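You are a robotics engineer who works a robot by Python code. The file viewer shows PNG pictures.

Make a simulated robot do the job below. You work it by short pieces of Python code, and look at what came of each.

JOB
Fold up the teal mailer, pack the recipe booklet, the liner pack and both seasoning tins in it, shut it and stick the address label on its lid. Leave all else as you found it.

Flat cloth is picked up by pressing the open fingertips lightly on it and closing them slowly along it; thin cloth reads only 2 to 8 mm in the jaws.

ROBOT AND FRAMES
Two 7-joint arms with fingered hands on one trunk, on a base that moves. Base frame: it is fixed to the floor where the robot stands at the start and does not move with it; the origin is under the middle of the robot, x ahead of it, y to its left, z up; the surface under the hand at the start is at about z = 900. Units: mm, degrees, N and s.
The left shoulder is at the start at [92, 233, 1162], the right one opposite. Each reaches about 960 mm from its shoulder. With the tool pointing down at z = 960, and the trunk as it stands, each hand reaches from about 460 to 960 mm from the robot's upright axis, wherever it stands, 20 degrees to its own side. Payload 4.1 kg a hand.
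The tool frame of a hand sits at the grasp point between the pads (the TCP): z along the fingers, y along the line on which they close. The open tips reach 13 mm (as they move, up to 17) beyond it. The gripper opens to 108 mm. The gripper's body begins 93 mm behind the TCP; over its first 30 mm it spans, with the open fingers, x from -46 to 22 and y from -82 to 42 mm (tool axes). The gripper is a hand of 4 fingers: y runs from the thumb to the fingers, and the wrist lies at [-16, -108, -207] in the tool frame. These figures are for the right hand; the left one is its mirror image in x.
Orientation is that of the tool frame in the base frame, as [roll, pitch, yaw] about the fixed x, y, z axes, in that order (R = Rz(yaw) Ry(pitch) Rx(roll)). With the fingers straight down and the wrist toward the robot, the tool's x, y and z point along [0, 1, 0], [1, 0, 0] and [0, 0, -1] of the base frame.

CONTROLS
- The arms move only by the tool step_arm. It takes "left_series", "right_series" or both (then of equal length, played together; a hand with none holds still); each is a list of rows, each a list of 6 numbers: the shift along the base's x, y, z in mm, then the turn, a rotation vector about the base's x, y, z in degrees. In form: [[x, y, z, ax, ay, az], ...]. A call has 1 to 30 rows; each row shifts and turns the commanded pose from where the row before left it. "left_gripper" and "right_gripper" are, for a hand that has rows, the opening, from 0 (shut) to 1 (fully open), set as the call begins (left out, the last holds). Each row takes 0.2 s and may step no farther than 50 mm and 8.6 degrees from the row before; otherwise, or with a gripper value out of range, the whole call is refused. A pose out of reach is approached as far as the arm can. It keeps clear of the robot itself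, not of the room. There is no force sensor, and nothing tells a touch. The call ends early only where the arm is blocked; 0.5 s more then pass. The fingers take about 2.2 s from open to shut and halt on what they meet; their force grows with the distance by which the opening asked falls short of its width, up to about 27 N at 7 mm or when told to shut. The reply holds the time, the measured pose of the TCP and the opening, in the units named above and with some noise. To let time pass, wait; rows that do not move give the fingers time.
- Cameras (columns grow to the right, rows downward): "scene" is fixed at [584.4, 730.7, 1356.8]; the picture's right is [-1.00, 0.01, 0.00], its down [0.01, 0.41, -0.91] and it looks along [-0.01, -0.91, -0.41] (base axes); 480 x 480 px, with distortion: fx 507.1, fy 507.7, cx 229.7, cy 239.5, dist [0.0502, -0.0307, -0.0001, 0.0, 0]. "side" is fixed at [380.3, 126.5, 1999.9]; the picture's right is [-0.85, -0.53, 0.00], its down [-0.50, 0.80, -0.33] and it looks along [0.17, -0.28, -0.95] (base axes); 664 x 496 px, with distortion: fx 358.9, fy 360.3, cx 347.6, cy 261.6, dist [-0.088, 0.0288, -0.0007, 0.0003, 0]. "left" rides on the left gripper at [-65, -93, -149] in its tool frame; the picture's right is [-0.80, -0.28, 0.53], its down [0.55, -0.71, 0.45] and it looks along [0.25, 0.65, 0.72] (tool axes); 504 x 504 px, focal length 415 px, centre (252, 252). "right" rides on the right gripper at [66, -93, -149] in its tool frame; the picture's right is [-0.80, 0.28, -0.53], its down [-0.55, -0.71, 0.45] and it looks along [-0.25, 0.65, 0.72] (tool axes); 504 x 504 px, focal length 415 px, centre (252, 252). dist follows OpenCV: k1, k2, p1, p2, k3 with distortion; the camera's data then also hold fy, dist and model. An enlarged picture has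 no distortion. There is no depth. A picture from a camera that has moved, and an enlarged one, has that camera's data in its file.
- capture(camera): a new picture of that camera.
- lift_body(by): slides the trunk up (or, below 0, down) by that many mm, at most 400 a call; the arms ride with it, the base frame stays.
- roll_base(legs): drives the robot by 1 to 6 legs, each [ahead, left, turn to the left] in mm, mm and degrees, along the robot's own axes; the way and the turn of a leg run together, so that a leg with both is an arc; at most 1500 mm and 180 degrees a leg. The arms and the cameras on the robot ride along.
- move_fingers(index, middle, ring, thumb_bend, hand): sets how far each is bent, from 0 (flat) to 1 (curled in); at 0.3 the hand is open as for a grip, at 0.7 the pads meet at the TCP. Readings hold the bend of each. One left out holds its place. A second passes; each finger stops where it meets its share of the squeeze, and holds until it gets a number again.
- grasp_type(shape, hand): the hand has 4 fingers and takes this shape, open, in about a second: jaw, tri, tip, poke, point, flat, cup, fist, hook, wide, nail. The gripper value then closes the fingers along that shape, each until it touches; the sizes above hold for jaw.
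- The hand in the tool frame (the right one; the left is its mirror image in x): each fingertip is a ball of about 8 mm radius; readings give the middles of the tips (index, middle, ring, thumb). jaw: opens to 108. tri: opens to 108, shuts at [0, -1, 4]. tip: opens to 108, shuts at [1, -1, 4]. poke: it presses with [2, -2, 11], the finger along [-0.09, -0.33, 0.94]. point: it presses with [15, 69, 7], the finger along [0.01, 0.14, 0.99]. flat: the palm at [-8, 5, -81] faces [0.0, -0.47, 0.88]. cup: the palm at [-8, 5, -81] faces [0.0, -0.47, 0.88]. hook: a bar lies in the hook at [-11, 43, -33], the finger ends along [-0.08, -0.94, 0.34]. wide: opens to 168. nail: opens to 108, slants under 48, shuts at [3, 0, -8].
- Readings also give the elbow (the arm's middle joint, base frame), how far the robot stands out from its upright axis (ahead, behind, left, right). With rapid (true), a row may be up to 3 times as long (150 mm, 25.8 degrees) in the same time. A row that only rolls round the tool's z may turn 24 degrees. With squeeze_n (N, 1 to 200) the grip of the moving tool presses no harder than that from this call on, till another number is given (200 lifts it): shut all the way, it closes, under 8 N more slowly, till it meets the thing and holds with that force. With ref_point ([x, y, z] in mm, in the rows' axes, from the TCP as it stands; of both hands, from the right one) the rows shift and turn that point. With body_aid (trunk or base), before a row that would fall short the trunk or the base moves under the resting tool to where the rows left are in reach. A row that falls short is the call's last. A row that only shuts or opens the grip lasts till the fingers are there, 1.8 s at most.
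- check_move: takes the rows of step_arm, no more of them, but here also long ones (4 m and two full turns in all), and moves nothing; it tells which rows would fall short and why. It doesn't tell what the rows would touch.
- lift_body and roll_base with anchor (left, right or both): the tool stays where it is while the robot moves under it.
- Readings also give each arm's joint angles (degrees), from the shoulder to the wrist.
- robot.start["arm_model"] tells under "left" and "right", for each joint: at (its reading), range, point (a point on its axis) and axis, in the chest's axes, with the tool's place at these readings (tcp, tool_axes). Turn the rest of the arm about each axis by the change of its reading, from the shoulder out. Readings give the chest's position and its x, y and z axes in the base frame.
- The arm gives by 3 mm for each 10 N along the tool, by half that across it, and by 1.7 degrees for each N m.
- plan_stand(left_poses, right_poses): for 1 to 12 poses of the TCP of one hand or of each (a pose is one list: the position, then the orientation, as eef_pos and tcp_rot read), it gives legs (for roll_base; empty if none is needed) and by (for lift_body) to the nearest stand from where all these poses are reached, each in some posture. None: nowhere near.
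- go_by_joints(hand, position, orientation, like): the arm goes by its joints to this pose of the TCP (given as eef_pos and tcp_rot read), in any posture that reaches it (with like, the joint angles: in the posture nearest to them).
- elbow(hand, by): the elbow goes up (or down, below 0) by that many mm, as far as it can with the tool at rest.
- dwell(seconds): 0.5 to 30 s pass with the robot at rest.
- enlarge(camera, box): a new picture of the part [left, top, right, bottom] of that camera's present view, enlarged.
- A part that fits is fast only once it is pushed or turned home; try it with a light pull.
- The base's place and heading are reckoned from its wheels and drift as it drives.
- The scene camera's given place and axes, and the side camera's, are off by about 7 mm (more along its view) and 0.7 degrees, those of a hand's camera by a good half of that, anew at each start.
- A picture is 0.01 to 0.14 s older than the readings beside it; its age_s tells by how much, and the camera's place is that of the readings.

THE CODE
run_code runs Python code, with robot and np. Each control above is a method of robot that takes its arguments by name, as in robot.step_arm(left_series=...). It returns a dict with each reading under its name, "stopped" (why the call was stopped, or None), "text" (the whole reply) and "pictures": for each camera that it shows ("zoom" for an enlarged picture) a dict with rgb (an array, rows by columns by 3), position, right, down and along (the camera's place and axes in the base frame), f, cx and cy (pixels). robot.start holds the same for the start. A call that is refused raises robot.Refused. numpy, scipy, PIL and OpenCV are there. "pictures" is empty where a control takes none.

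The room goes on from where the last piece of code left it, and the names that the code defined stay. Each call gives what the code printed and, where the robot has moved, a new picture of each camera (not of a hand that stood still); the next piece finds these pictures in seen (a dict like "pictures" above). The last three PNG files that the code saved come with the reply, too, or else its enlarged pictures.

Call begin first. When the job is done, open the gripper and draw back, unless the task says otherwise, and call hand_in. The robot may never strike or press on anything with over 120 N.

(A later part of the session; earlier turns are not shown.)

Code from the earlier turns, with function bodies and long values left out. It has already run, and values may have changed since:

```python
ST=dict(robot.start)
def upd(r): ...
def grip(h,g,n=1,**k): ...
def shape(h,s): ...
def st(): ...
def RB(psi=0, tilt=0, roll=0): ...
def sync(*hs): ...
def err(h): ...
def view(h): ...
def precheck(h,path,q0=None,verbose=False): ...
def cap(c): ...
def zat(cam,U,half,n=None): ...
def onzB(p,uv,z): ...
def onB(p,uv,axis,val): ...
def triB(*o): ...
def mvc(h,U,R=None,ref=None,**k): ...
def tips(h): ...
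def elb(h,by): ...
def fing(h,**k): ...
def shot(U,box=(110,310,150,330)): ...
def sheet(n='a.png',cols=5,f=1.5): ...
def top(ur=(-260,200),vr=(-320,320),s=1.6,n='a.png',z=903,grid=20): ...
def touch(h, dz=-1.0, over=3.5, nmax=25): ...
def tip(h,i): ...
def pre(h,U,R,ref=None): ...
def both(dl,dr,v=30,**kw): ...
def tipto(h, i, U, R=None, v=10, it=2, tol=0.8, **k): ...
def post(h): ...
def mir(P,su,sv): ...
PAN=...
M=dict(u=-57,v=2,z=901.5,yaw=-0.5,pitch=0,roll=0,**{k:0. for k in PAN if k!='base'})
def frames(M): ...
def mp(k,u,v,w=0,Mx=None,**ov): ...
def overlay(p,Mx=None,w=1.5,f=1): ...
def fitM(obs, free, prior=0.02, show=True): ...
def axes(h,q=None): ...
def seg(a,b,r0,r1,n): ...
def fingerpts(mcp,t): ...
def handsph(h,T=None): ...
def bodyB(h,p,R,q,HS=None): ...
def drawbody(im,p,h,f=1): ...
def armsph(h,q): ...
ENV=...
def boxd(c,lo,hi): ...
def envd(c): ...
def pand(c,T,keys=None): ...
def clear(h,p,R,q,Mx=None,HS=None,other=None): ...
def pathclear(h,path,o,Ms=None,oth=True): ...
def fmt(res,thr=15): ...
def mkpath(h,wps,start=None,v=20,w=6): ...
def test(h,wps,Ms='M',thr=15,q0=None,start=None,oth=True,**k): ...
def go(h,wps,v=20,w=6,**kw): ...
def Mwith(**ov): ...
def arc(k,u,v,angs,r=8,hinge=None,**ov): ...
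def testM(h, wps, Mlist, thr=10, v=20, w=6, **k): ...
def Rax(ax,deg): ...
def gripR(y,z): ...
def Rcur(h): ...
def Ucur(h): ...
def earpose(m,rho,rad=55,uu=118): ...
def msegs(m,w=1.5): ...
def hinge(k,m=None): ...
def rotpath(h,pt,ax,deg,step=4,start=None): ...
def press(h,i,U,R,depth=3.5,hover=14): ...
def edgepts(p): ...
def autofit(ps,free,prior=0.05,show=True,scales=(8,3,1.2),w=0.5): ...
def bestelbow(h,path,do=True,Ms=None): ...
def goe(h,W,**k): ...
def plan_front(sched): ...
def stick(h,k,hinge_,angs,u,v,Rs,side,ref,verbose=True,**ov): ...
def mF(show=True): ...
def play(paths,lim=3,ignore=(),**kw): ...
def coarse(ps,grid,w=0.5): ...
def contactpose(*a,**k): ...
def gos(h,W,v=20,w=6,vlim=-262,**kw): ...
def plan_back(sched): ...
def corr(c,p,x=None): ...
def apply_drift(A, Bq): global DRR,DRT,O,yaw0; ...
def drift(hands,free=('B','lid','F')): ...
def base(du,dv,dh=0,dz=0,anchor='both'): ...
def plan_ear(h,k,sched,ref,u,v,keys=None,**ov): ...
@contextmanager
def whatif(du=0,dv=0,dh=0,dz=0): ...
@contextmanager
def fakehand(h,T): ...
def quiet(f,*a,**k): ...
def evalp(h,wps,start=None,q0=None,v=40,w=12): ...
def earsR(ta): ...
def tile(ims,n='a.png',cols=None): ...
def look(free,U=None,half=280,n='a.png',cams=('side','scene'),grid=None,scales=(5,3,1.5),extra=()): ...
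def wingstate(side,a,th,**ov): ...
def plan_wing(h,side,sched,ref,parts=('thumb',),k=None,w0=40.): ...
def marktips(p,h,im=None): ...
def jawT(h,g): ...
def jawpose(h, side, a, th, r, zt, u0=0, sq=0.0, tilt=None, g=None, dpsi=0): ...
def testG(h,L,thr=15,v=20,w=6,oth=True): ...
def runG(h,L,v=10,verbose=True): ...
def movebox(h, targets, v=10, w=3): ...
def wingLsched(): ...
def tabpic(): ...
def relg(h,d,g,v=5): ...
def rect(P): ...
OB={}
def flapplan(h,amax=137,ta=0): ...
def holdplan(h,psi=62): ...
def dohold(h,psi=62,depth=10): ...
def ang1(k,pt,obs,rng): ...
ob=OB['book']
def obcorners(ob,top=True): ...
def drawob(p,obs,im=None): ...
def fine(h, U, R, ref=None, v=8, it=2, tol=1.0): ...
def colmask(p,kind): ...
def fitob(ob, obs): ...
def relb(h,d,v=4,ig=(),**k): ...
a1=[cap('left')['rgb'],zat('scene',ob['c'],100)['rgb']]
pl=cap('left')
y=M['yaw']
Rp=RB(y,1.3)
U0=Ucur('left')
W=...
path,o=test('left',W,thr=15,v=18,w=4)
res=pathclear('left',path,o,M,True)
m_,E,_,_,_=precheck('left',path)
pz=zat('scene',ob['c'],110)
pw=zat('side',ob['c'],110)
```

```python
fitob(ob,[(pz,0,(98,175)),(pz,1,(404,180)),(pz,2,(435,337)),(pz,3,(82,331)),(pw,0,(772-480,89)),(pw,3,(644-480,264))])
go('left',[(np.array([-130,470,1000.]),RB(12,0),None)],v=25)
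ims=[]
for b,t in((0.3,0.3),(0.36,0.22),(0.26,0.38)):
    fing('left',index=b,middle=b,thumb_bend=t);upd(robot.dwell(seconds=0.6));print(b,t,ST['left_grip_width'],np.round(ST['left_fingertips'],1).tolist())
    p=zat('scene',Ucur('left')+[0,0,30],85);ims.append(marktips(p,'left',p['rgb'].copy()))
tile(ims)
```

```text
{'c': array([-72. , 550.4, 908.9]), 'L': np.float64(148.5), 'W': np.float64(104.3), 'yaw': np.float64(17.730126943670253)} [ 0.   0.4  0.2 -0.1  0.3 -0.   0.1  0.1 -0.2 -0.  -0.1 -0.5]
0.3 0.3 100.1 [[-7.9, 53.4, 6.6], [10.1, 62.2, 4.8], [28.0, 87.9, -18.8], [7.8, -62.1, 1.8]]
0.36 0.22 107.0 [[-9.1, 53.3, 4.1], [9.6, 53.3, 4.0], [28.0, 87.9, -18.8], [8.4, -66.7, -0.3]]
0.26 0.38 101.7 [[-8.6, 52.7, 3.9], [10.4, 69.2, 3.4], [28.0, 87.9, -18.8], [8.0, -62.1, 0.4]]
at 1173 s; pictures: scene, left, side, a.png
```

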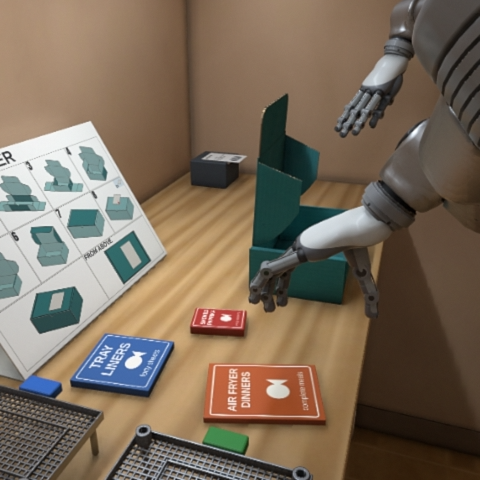

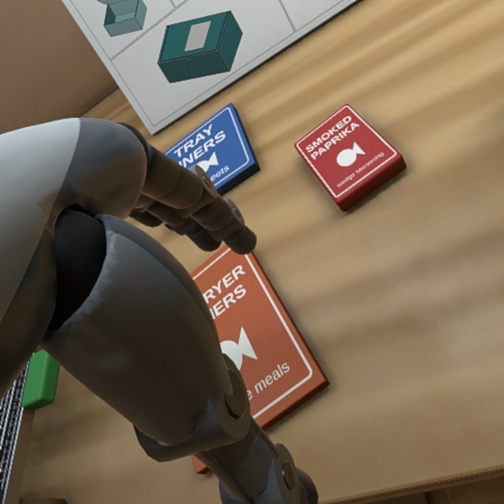

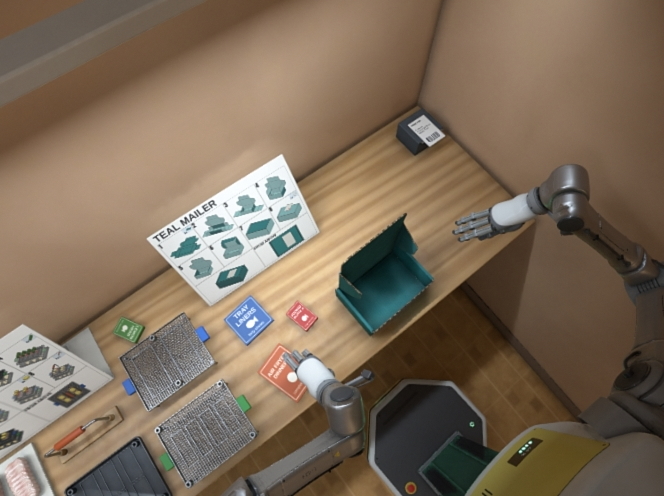

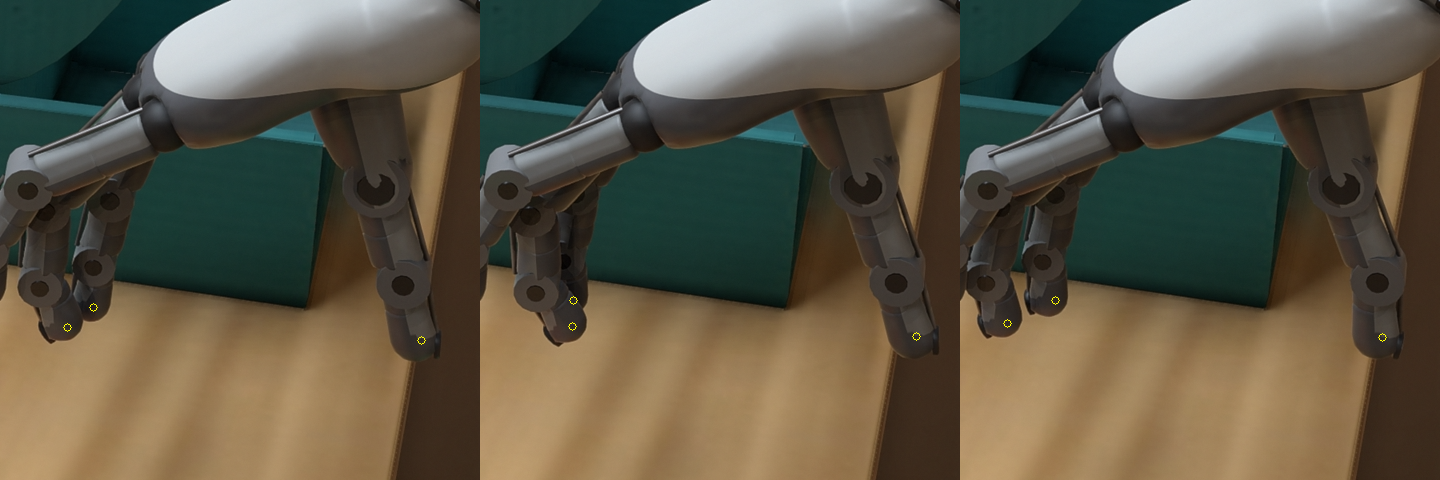

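```python
ENV['book']=([-160,478,900],[16,624,909])
shape('left','wide');grip('left',0.76,n=5)
R=RB(ob['yaw']-90,1.3)
goe('left',[(np.r_[ob['c'][:2],960],R,np.array([3.,0,0]))],v=25);sync('left');ref=np.array([3.,0,0])
print(fine('left',np.r_[ob['c'][:2],924],R,ref),np.round(tips('left'),1))
relb('left',[0,0,-12],ig=('book',));grip('left',0.68,n=5);print(np.round(tips('left'),1),err('left'))
T=tips('left');relb('left',[0,0,906.8-min(T[3,2],T[:2,2].min())-0.8],ig=('book',));print(np.round(tips('left'),1),err('left'))
grip('left',0.52,n=7,squeeze_n=7);print(ST['left_grip_width'],np.round(tips('left'),1),err('left'))
fing('left',ring=0.2);print(ST['left_grip_width'],np.round(tips('left'),1),err('left'))
relb('left',[0,0,9],ig=('book',),v=3);print(ST['left_grip_width'],np.round(tips('left'),1))
pl=cap('left');pz=zat('scene',ob['c'],100)
tile([p['rgb'] for p in(pl,pz)])
```

```text
left elbow by 0 marg 15 env 40
[-1.5 -0.  -0.2] [[-59.9 478.4 928.3]
 [-43.  484.7 927.7]
 [-25.6 489.1 931.4]
 [-86.1 620.6 926.1]]
[[-62.5 482.8 912.9]
 [-44.9 487.5 910.7]
 [-28.2 493.  916.3]
 [-85.3 609.8 911.3]] (array([-0.2, -1.6,  1.4]), array([-0.1, -0.3, -0.1]))
[[-62.1 484.2 908.9]
 [-44.4 488.8 906.8]
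 [-27.8 494.3 912.5]
 [-84.6 611.2 907.4]] (array([ 0.4, -0.2,  2.2]), array([-0.1, -0.3, -0.2]))
101.0 [[-65.2 491.3 907. ]
 [-46.7 496.9 908.3]
 [-30.7 501.7 911.9]
 [-84.2 607.5 907.6]] (array([ 0.9, -2.7,  3.8]), array([-0.2, -0.5, -0.2]))
103.5 [[-64.5 491.6 907.8]
 [-45.9 496.7 908.8]
 [-24.2 492.1 914.6]
 [-83.1 608.3 907.1]] (array([ 1.6, -1.4,  3.8]), array([ 0. , -0.4, -0.3]))
103.2 [[-65.2 491.5 913.1]
 [-47.8 497.2 912.9]
 [-24.5 487.8 921.8]
 [-84.8 608.8 912.7]]
at 1189 s; pictures: scene, left, side, a.png
```

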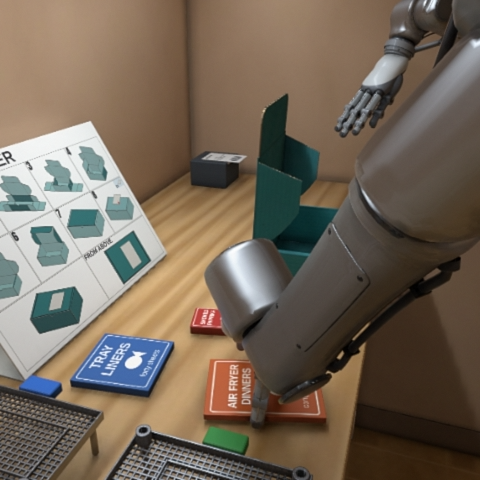

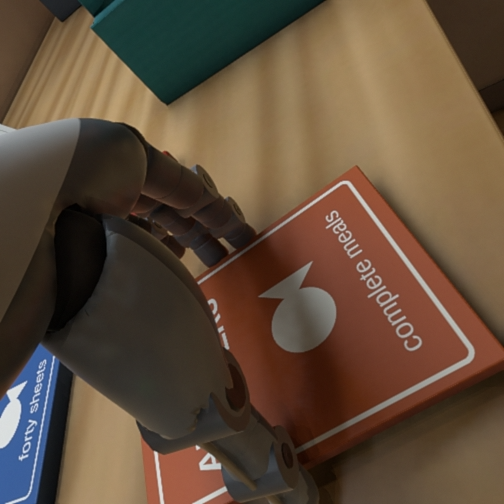

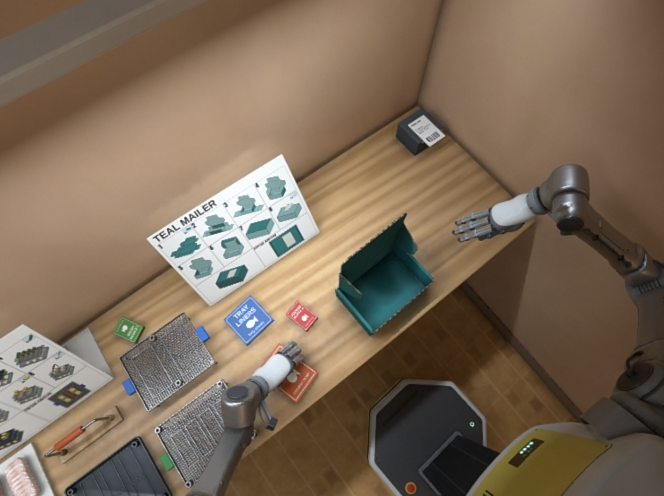

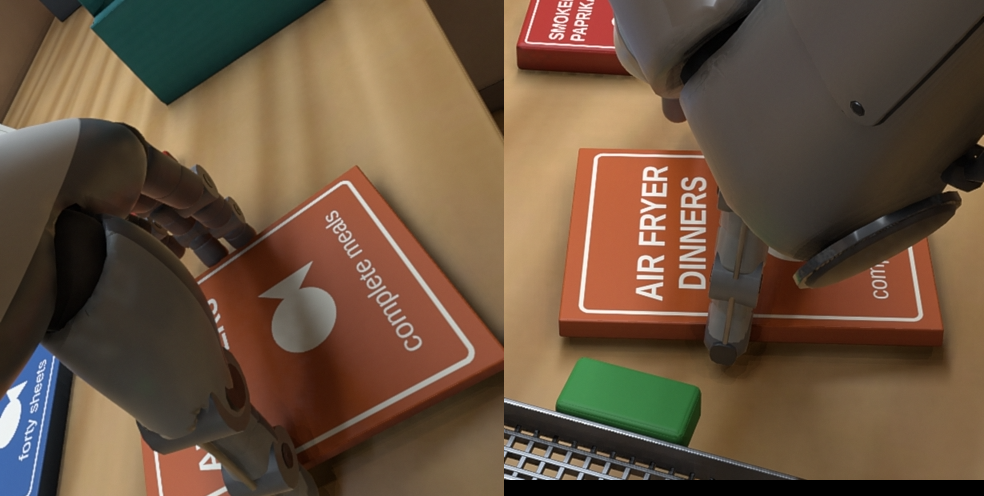

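```python
relb('left',[0,0,15],ig=('book',),v=4);print(ST['left_grip_width'],np.round(tips('left'),1))
pl=cap('left');pz=zat('scene',ob['c'],100)
tile([p['rgb'] for p in(pl,pz)])
```

```text
103.2 [[-63.7 492.3 930.2]
 [-47.6 497.8 931.3]
 [-23.  488.6 939. ]
 [-83.3 609.6 929.4]]
at 1191 s; pictures: scene, left, side, a.png
```

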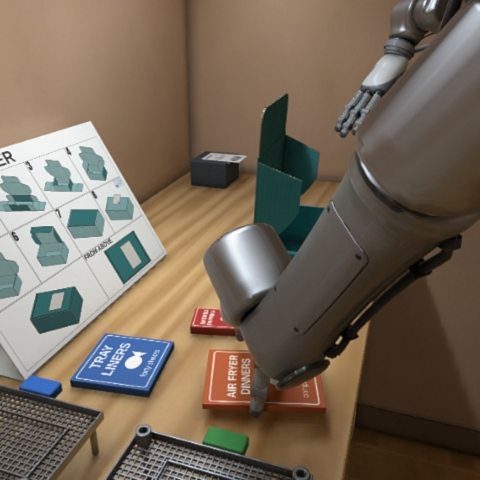

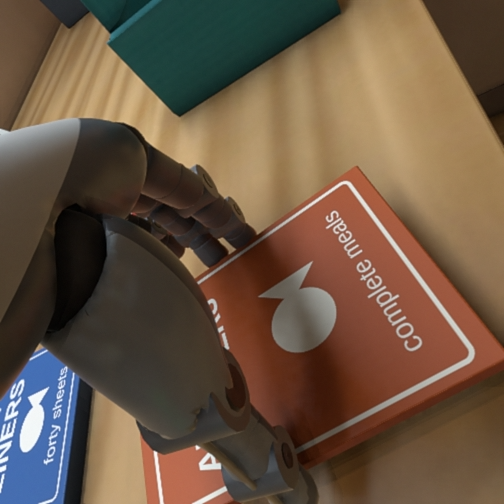

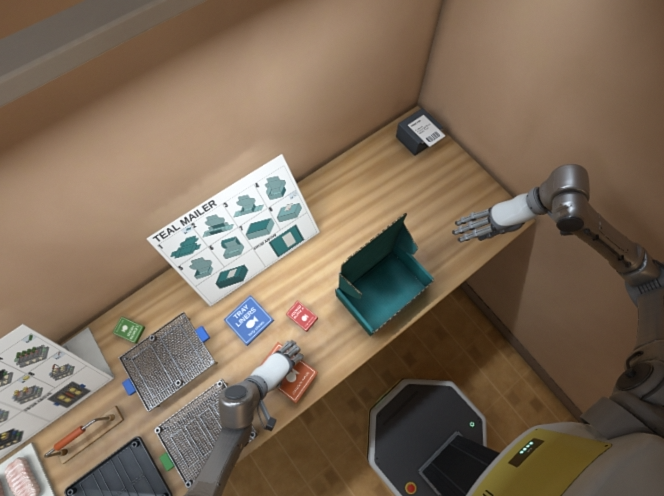

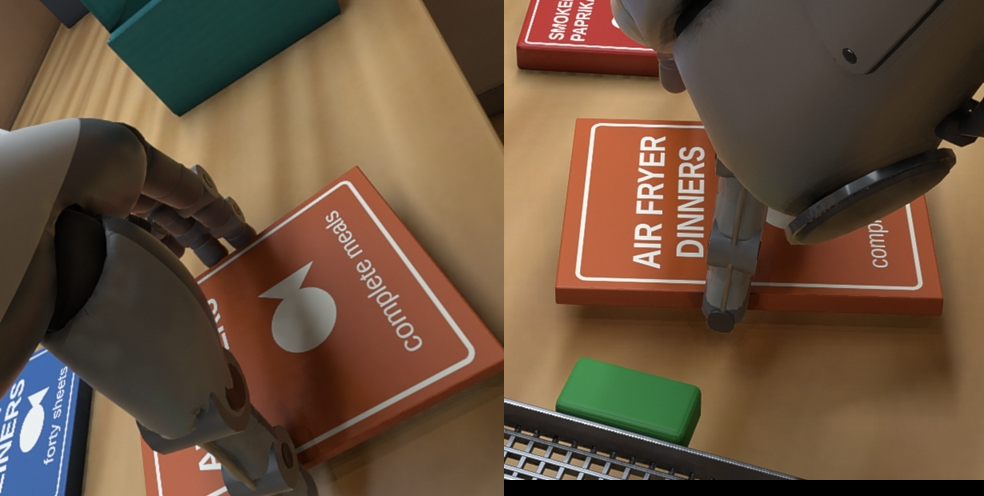

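```python
IG=('book','paprika','liner')
d=OB['paprika']['c']-np.r_[-71.5,551.5,0];d[2]=0
test('left',[(Ucur('left')+d,None,None)],thr=30)
relb('left',d,v=9,ig=IG);a1=cap('left')['rgb']
print(ST['left_grip_width'],np.round(tips('left'),1))
T=tips('left');relb('left',[0,0,922.3-T[[0,1,3],2].mean()-0.5],v=3,ig=IG);print(np.round(tips('left'),1),err('left'))
pl=cap('left');pz=zat('scene',OB['paprika']['c'],100);pr=cap('right')
tile([a1,pl['rgb'],pz['rgb']])
```

```text
left marg 23 err 0.0 vmin 496 elbclr 350 q [  75.5   33.7 -123.5   64.9    5.9   22.9   74.1] elb [-205.8  666.2 1350.1]
   n 9 idx-paprika:4@6 mid-paprika:5@6 thumb-book:10@6 idx-book:11@0 mid-book:12@0 ring-paprika:13@6 thumb-paprika:15@8 thumb-table:19@6 ring-book:20@0 idx-table:20@6 mid-table:21@6 ring-table:29@6
103.1 [[ 43.7 358.7 929.7]
 [ 59.8 364.1 930.7]
 [ 84.3 355.  938.3]
 [ 24.  475.9 929. ]]
[[ 45.2 359.8 924.2]
 [ 61.4 365.3 925.3]
 [ 85.9 356.1 932.9]
 [ 25.6 477.1 924. ]] (array([ 1. , -0. ,  4.4]), array([ 0.2, -0.2, -0.2]))
at 1196 s; pictures: scene, left, side, a.png
```

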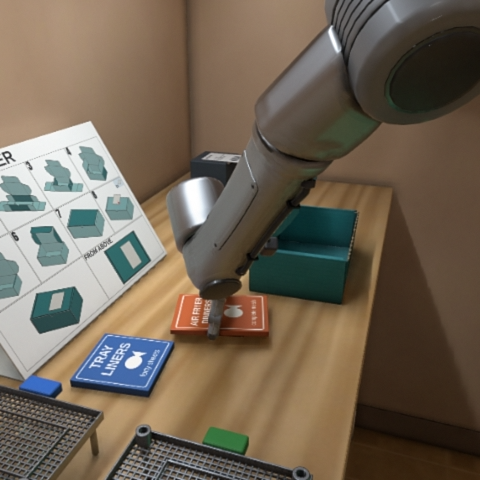

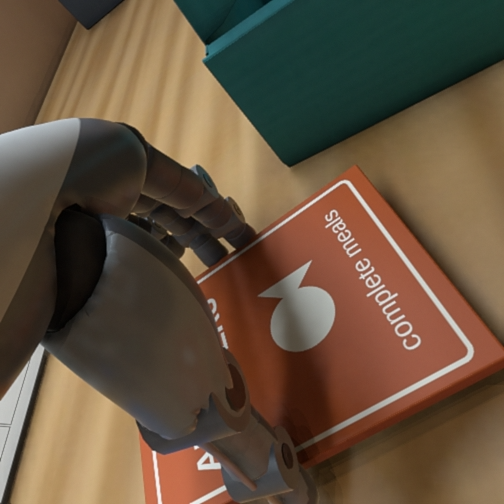

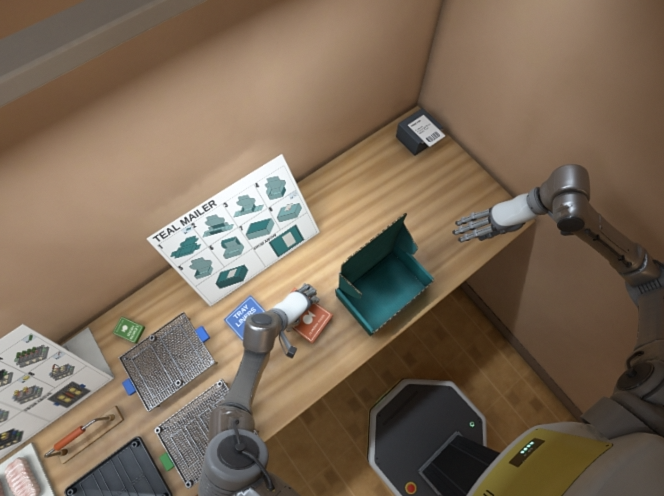

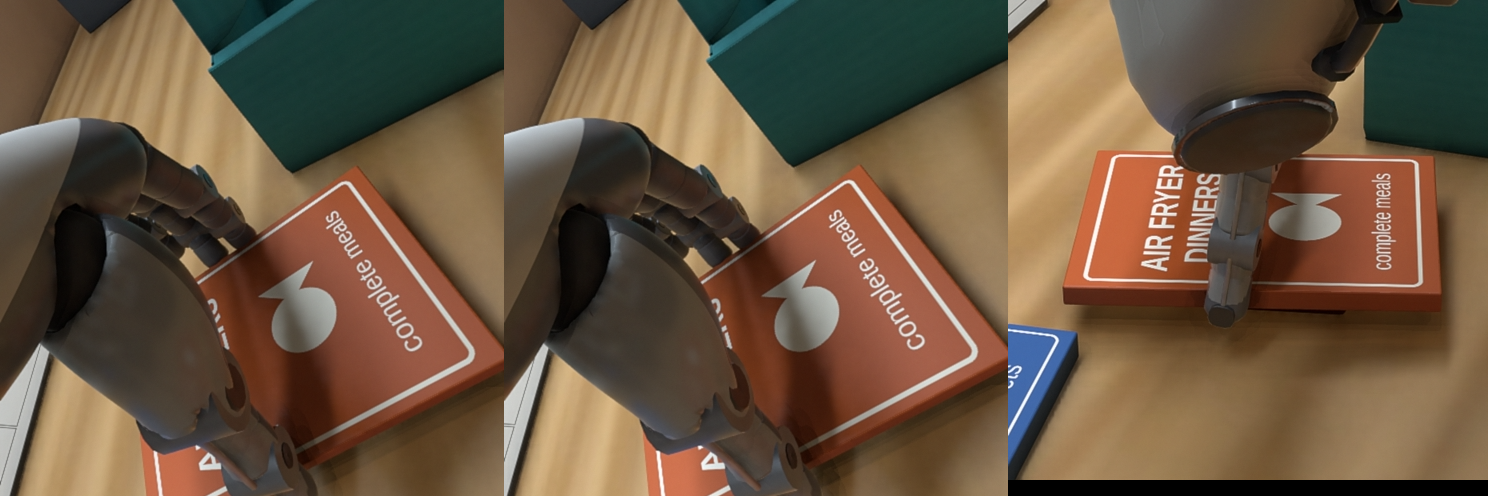

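```python
grip('left',0.69,n=5);sync('left');print(ST['left_grip_width'],np.round(tips('left'),1))
T=tips('left');relb('left',[0,0,921.3-T[[0,1,3],2].mean()],v=3,ig=IG);print(np.round(tips('left'),1),err('left'))
grip('left',0.52,n=7,squeeze_n=8);print(ST['left_grip_width'],np.round(tips('left'),1),err('left'))
fing('left',ring=0.28);print(ST['left_grip_width'],np.round(tips('left'),1),err('left'))
a1=cap('left')['rgb']
relb('left',[0,0,14],ig=IG,v=4);print(ST['left_grip_width'],np.round(ST['left_fingertips'],1).tolist())
pl=cap('left');pz=zat('scene',OB['paprika']['c'],100)
tile([a1,pl['rgb'],pz['rgb']])
```

```text
113.3 [[ 46.3 353.4 920.7]
 [ 64.4 353.7 923.2]
 [ 82.8 358.5 928.3]
 [ 24.4 478.3 922.3]]
[[ 46.6 354.  918.7]
 [ 64.8 354.3 921.2]
 [ 82.8 360.6 925.2]
 [ 24.7 478.8 920.3]] (array([ 0.3,  0.6, -1.2]), array([-0. ,  0.1,  0. ]))
104.8 [[ 45.6 356.7 917.6]
 [ 62.5 361.9 919.3]
 [ 80.5 368.8 922.3]
 [ 24.3 476.  918. ]] (array([ 0.3,  1. , -0.9]), array([0.1, 0. , 0. ]))
105.3 [[ 45.1 356.6 920. ]
 [ 63.  362.1 919.2]
 [ 82.2 363.5 924.4]
 [ 24.2 475.6 918.8]] (array([-0. ,  1.4, -0.8]), array([ 0. , -0.1,  0.3]))
105.2 [[-9.6, 59.0, 3.2], [9.1, 59.2, 4.1], [27.8, 63.9, -0.9], [6.8, -60.7, 1.8]]
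at 1203 s; pictures: scene, left, side, a.png
```

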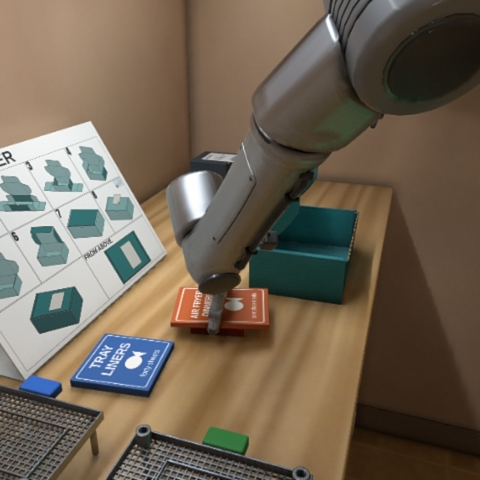

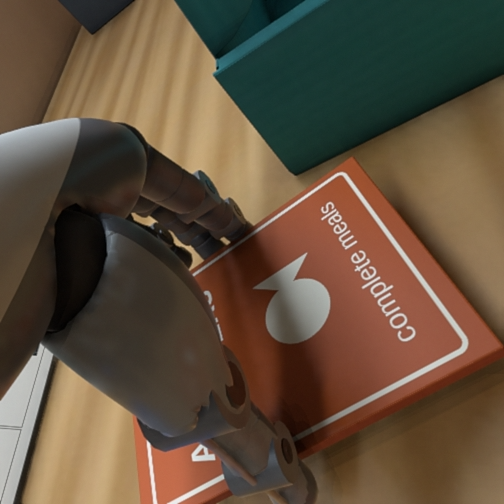

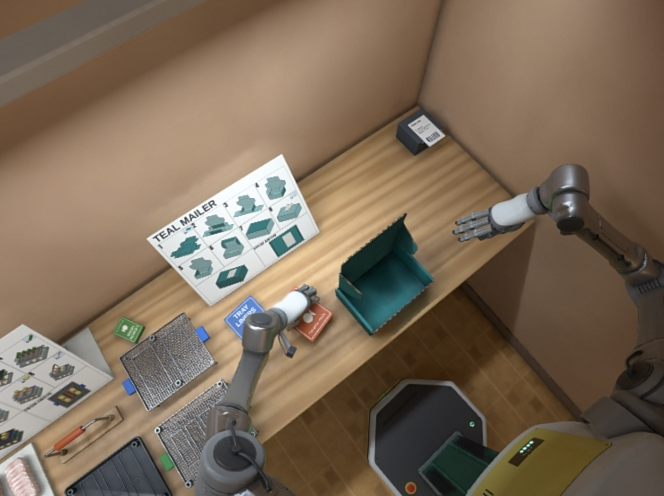

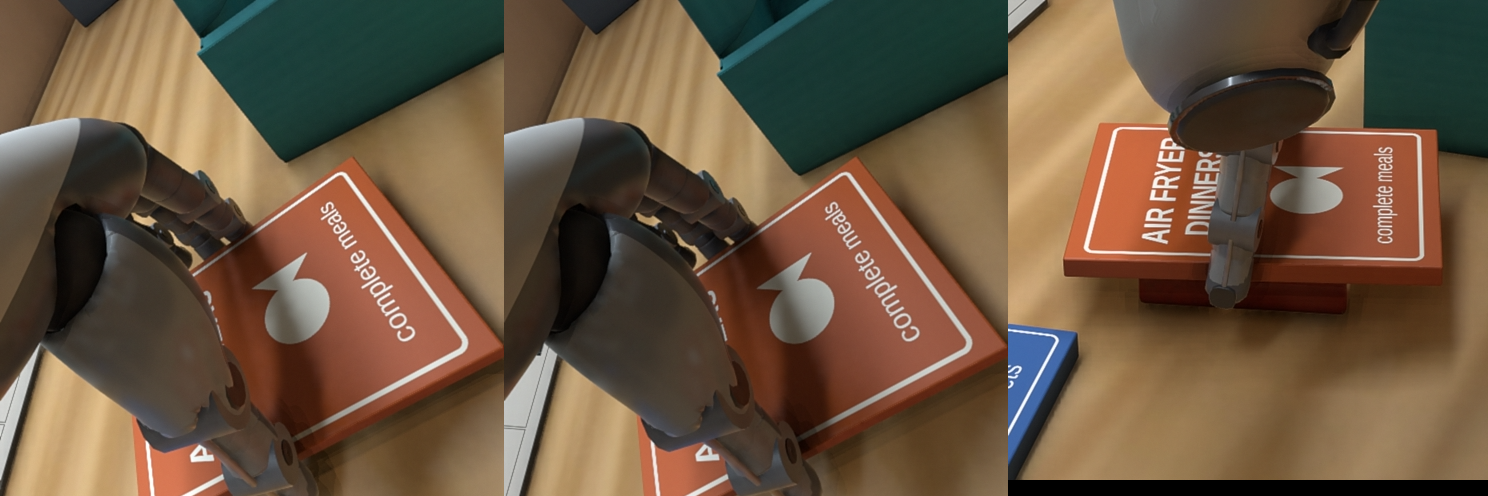

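```python
y=M['yaw'];Rp=RB(y,1.3);U0=Ucur('left')
W=[(U0+[-40,10,30],None,None),(np.array([-110,425,1015.]),RB(-45,1.3),None),(mp('base',-85,110,114),RB(y-8,1.3),None),(mp('base',-60,-3,112),Rp,None),(mp('base',-5,-3,108),Rp,None),(mp('base',-4.5,-3,55),Rp,None)]
path,o=test('left',W,thr=15,v=15,w=3.5)
res=pathclear('left',path,o,M,True);m_,E,_,_,_=precheck('left',path)
if min(d for k,(d,i) in res.items() if k[1] in PAN)>1 and m_>4:
    go('left',W,v=15,w=3.5,ignore=IG);print(ST['left_grip_width'],err('left'),np.round(ST['left_fingertips'],1).tolist())
    ps=look([],U=mp('base',0,0,50),half=160,extra=('left','right'))
```

```text
left marg 20 err 0.0 vmin 180 elbclr 297 q [  73.8    7.2 -105.8   88.6   30.7  -74.1  117.7] elb [-195.9  493.4 1297.3]
   n 40 ring-DL:10@26 ring-lid:10@35 thumb-F:10@39 ring-B:12@39
104.6 (array([-2.3,  0.9, -1.7]), array([ 0.2,  0. , -0. ])) [[-9.6, 59.0, 3.2], [9.1, 59.2, 4.1], [29.4, 63.3, -1.1], [6.8, -60.7, 1.8]]
at 1213 s; pictures: scene, left, side, a.png
```

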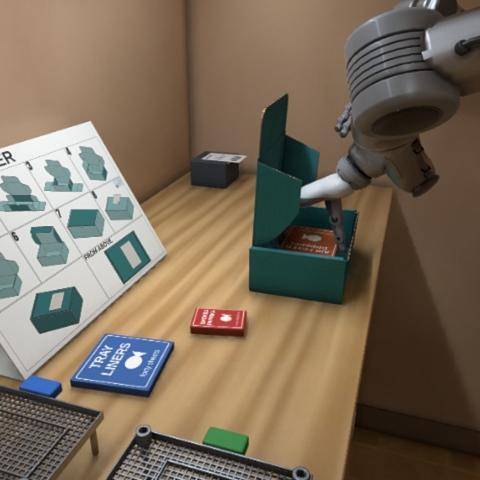

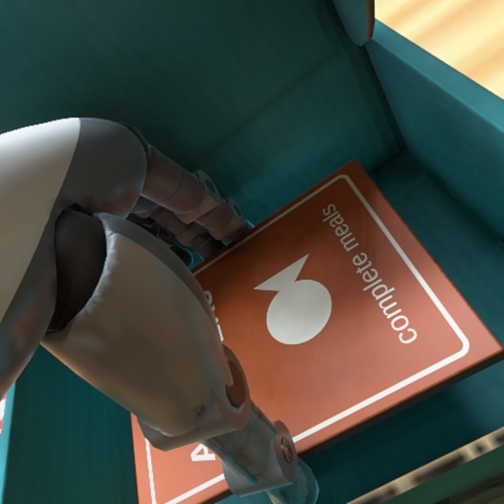

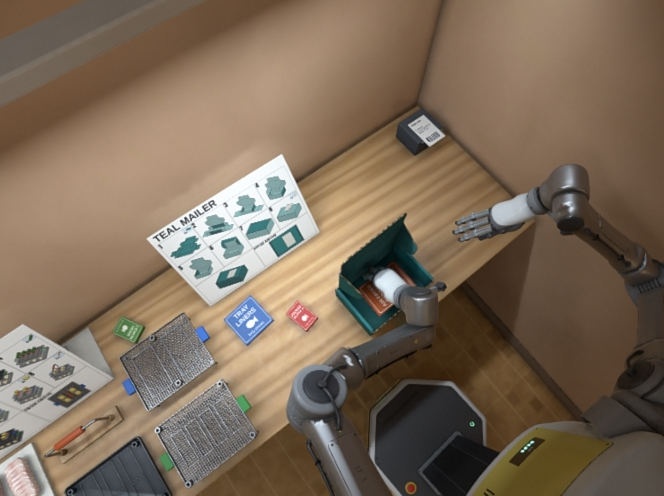

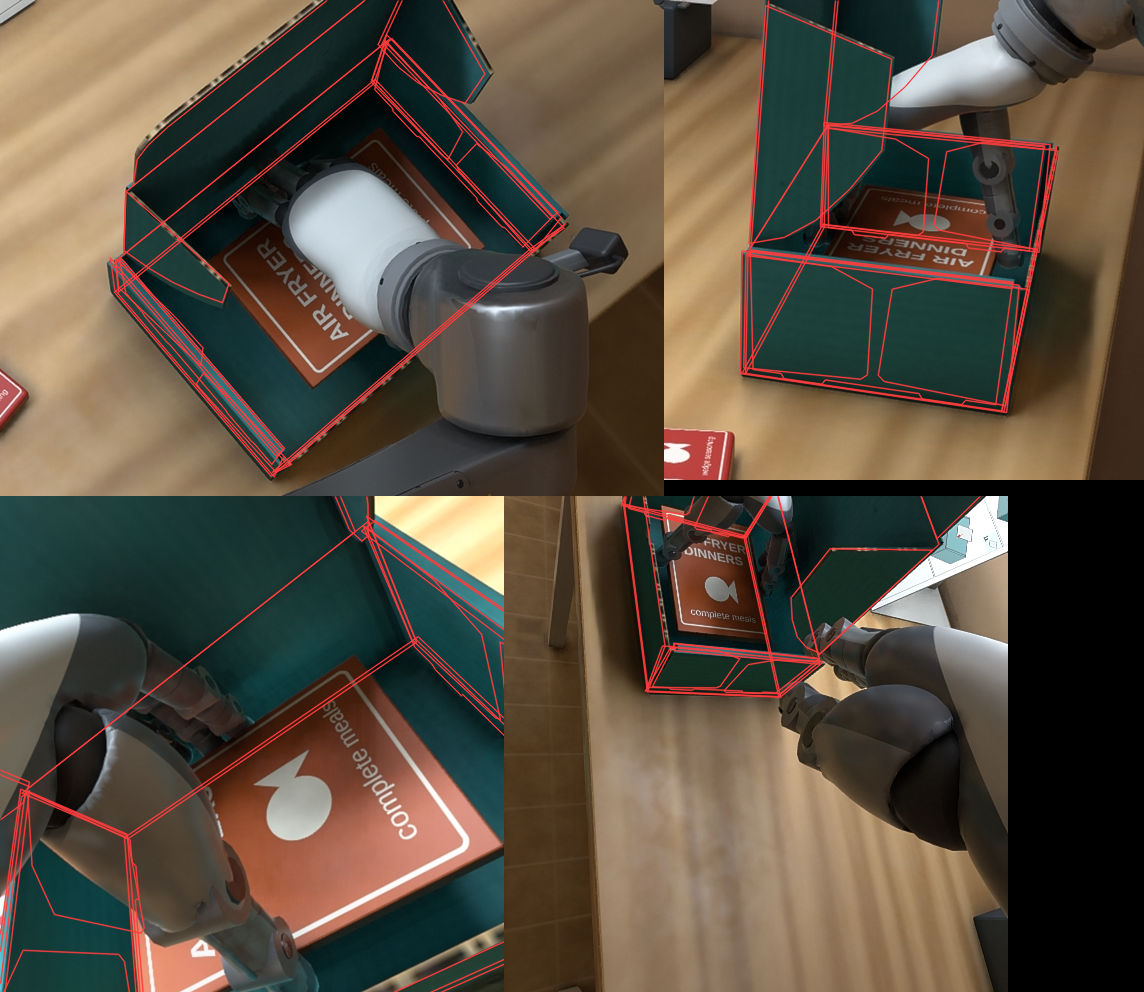

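```python
T=tips('left');relb('left',[2.5,0,911.3-T[[0,1,3],2].min()],v=6);print(np.round(tips('left'),1),err('left'))
grip('left',0.68,n=5);print(ST['left_grip_width'],np.round(tips('left'),1));sync('left')
relb('left',[0,0,25],v=6);grip('left',0.6,n=2)
go('left',[W[4],W[3],W[2],W[1]],v=25)
ps=look(['u','v','yaw','lid'],U=mp('base',0,0,50),half=170,extra=('right',))
del ENV['book']
```

```text
[[   7.3  164.5  914.1]
 [   6.7  183.2  913.3]
 [   9.9  203.7  918.6]
 [-113.   176.2  913.1]] (array([-0.3,  1.5, -0.1]), array([ 0.2,  0.1, -0. ]))
115.5 [[  12.3  165.9  916.2]
 [  11.9  183.9  915.9]
 [  10.7  201.7  919.3]
 [-116.1  177.1  914.6]]
{'u': -50.9, 'v': 173.7, 'yaw': 1.8, 'lid': 2.6} med 1.45 inl 0.62 n 1315
at 1224 s; pictures: scene, left, side, a.png
```

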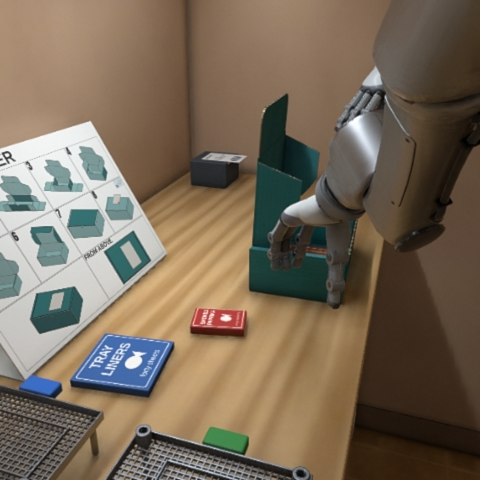

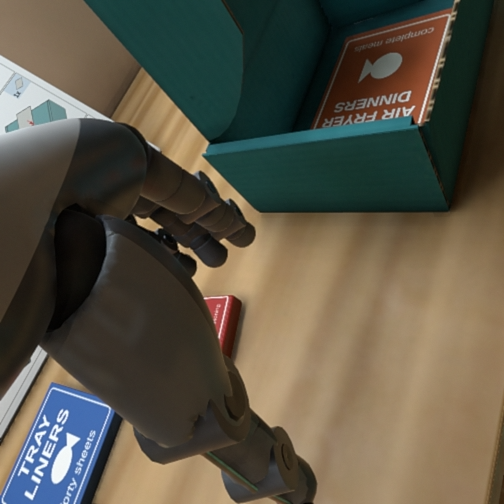

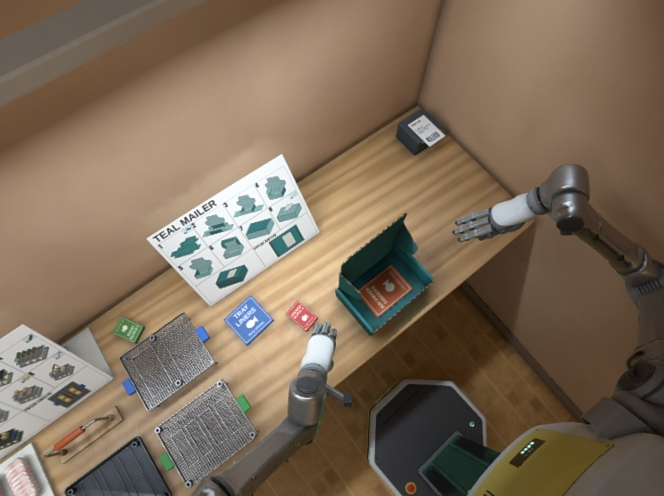

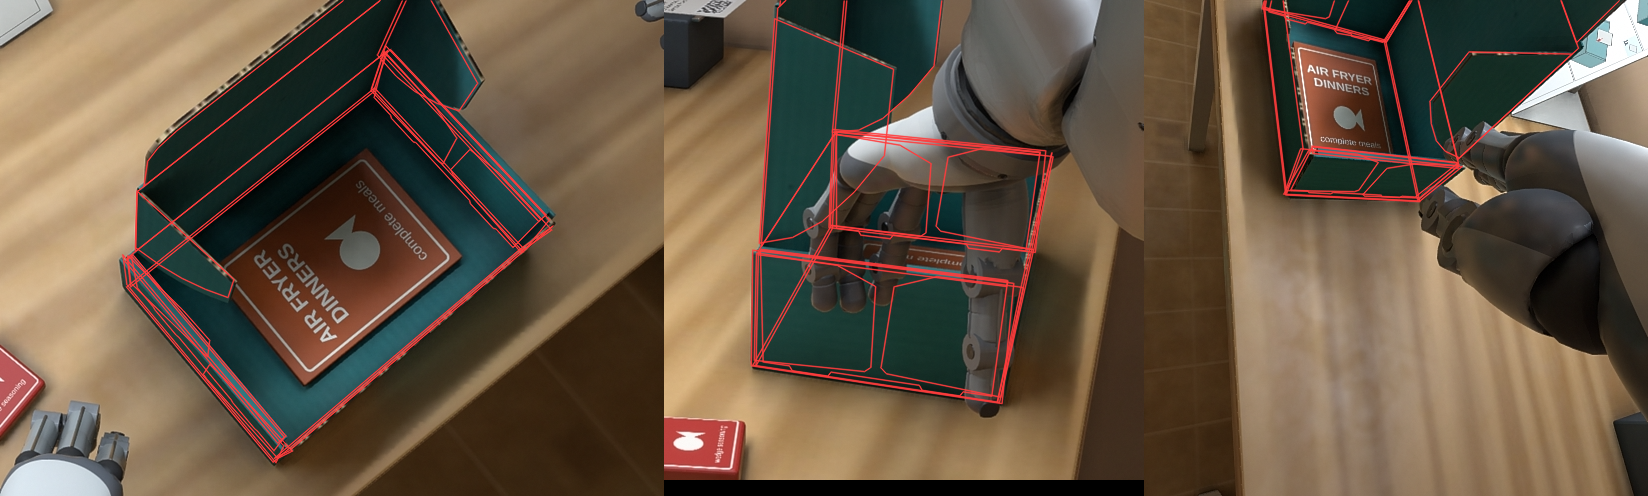

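```python
M.update(u=-50.3,v=174,yaw=2.2);y=M['yaw']
ENV['board']=([232,205,900],[400,630,1000])
ob=OB['liner'];R=RB(ob['yaw'],1.3);ref=np.array([3.,0,0])
Wl=[(np.array([0,520,1010.]),RB(-15,1.3),None),(np.r_[ob['c'][:2],985],R,ref)]
grip('left',0.79,n=1)
goe('left',Wl,v=25);sync('left')
test('left',[(np.r_[ob['c'][:2],912],R,ref)],thr=30)
print(fine('left',np.r_[ob['c'][:2],935],R,ref,v=15),np.round(tips('left'),1));st()
pl=cap('left');pz=zat('scene',ob['c'],110);pw=zat('side',ob['c'],110)
tile([marktips(p,'left',drawob(p,[OB['paprika'],OB['liner']])) for p in(pl,pz,pw)])
```

```text
left elbow by 0 marg 26 env 40
left marg 30 err 0.0 vmin 553 elbclr 327 q [  70.2   35.5 -116.3   66.9   30.5  -29.8  105.9] elb [-221.   682.4 1327.4]
   n 4 thumb-liner:3@3 mid-liner:4@3 ring-liner:4@3 idx-liner:6@3 thumb-table:7@3 mid-table:9@3 idx-table:10@3 ring-table:14@3 idx-board:26@3 mid-board:27@3
[-0.4  0.2  0.3] [[203.8 554.3 940.5]
 [201.7 573.2 939.2]
 [198.9 591.1 944. ]
 [ 55.6 553.3 937.9]]
left B [129.3 553.8 934.7] [178.7, -0.2, 76.5] q [72.8, 38.9, -115.1, 73.0, 31.4, -32.8, 104.7] elbB [-221.8  698.5 1343.9]
right B [-148.  -123.  1122.6] [-169.6, -0.2, 123.9] q [-0.4, 58.4, 11.9, 127.2, 79.0, -91.6, -19.7] elbB [-487.5 -273.9 1217.7]
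t 1230.6 stopped None robot [-71.4, 140.9, -16.8] chest [-66.0, 137.2, 1413.6] out [866.0, 289.0, 464.0, 653.0]
at 1231 s; pictures: scene, left, side, a.png
```

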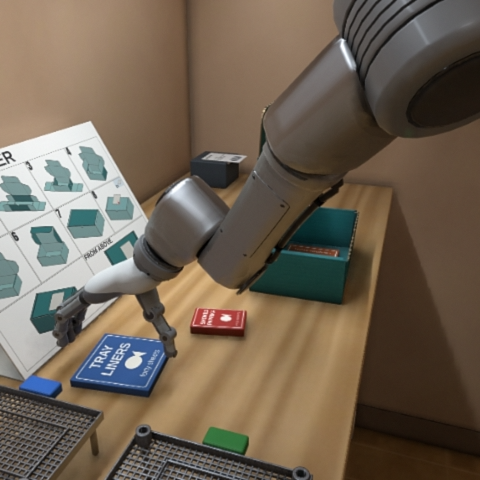

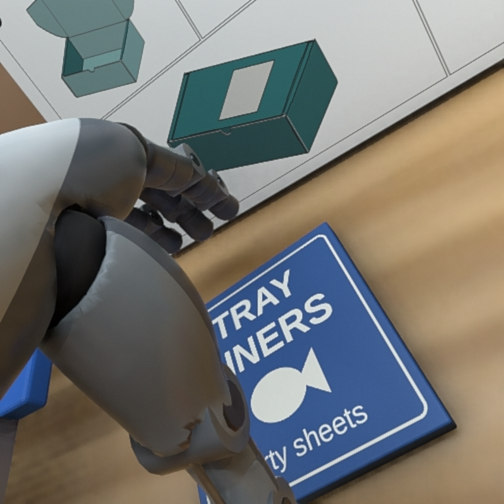

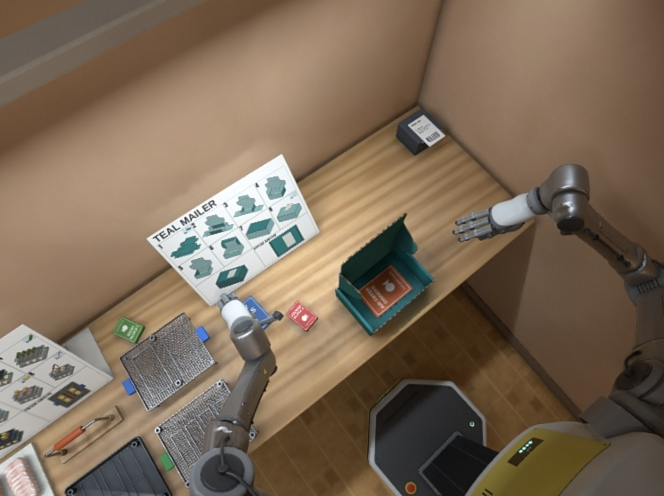

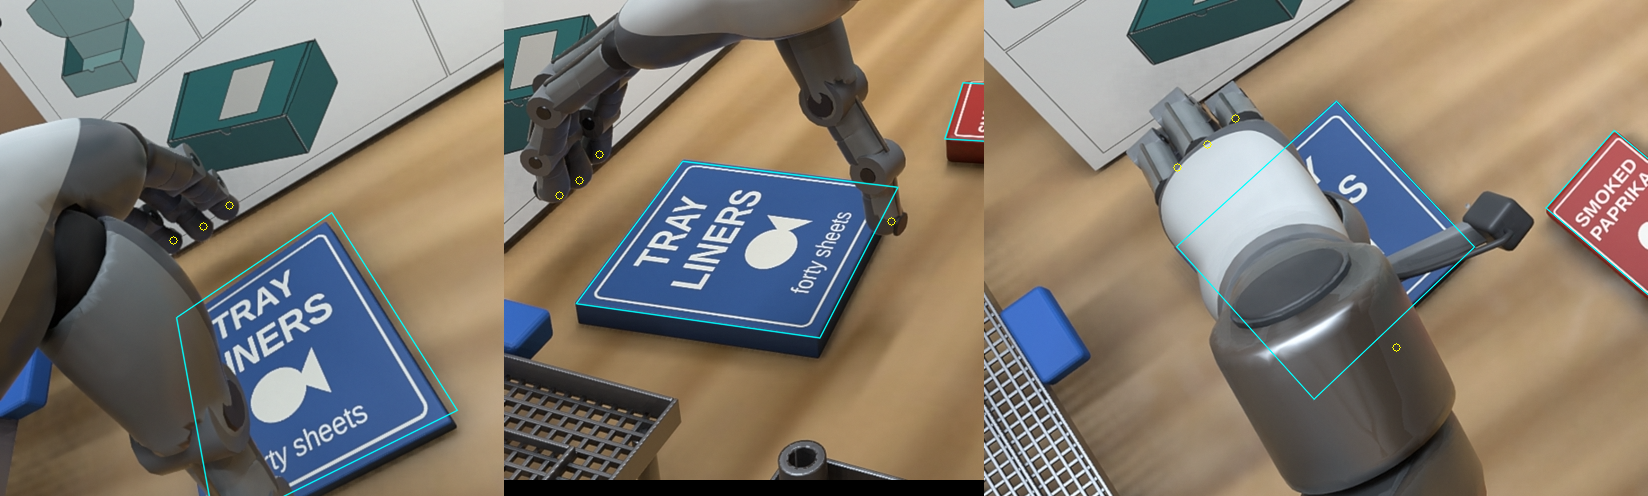

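```python
o2=dict(ob);fitob(o2,[(pl,0,(327,222)),(pl,1,(456,425))])
c=np.r_[o2['c'][:2],0];R=RB(ob['yaw'],1.0);IG=('liner','paprika')
print(fine('left',c+[0,0,924],R,ref,v=8))
relb('left',[0,0,-11],ig=IG);grip('left',0.72,n=5);print(ST['left_grip_width'],np.round(tips('left'),1),err('left'))
T=tips('left');relb('left',[0,0,908.3-T[[0,1,3],2].mean()],ig=IG);print(np.round(tips('left'),1),err('left'))
grip('left',0.56,n=7,squeeze_n=8);print(ST['left_grip_width'],np.round(tips('left'),1),err('left'))
fing('left',ring=0.26);print(ST['left_grip_width'],np.round(tips('left'),1),err('left'))
a1=cap('left')['rgb']
relb('left',[0,0,17],ig=IG,v=4);print(ST['left_grip_width'],np.round(ST['left_fingertips'],1).tolist())
a2=cap('left')['rgb'];upd(robot.dwell(seconds=3))
pl=cap('left');pz=zat('scene',ob['c'],100)
tile([a1,a2,pl['rgb'],pz['rgb']])
```

```text
{'c': array([123.2, 560.1, 911.6]), 'L': np.float64(110.7), 'W': np.float64(108.9), 'yaw': np.float64(8.42996359719204)} [ 0.  0. -0. -0.]
[ 1.1 -0.5 -0.3]
120.4 [[191.4 557.9 912.5]
 [188.9 576.  912.7]
 [186.7 594.1 917.3]
 [ 53.9 556.8 913.6]] (array([-0.4,  2.2, -0.3]), array([ 0.1,  0.2, -0. ]))
[[192.5 559.1 907.9]
 [190.  577.2 908.1]
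 [187.9 595.3 912.8]
 [ 55.1 558.  908.8]] (array([ 0.8,  3.4, -0.4]), array([ 0.2,  0.1, -0. ]))
109.5 [[183.1 556.3 906.9]
 [183.8 575.2 908.1]
 [180.8 593.3 911.3]
 [ 59.5 557.5 909.1]] (array([2.8, 2.8, 2. ]), array([ 0.3, -0.5, -0. ]))
107.9 [[183.4 558.  907.6]
 [183.6 577.5 908. ]
 [189.1 595.3 911.6]
 [ 60.9 558.3 908.9]] (array([1.9, 3.7, 1.1]), array([ 0.3, -0.5, -0. ]))
107.9 [[-8.7, 57.7, 3.1], [10.3, 59.1, 3.5], [27.6, 68.4, -0.5], [7.8, -63.6, -1.3]]
at 1243 s; pictures: scene, left, side, a.png
```

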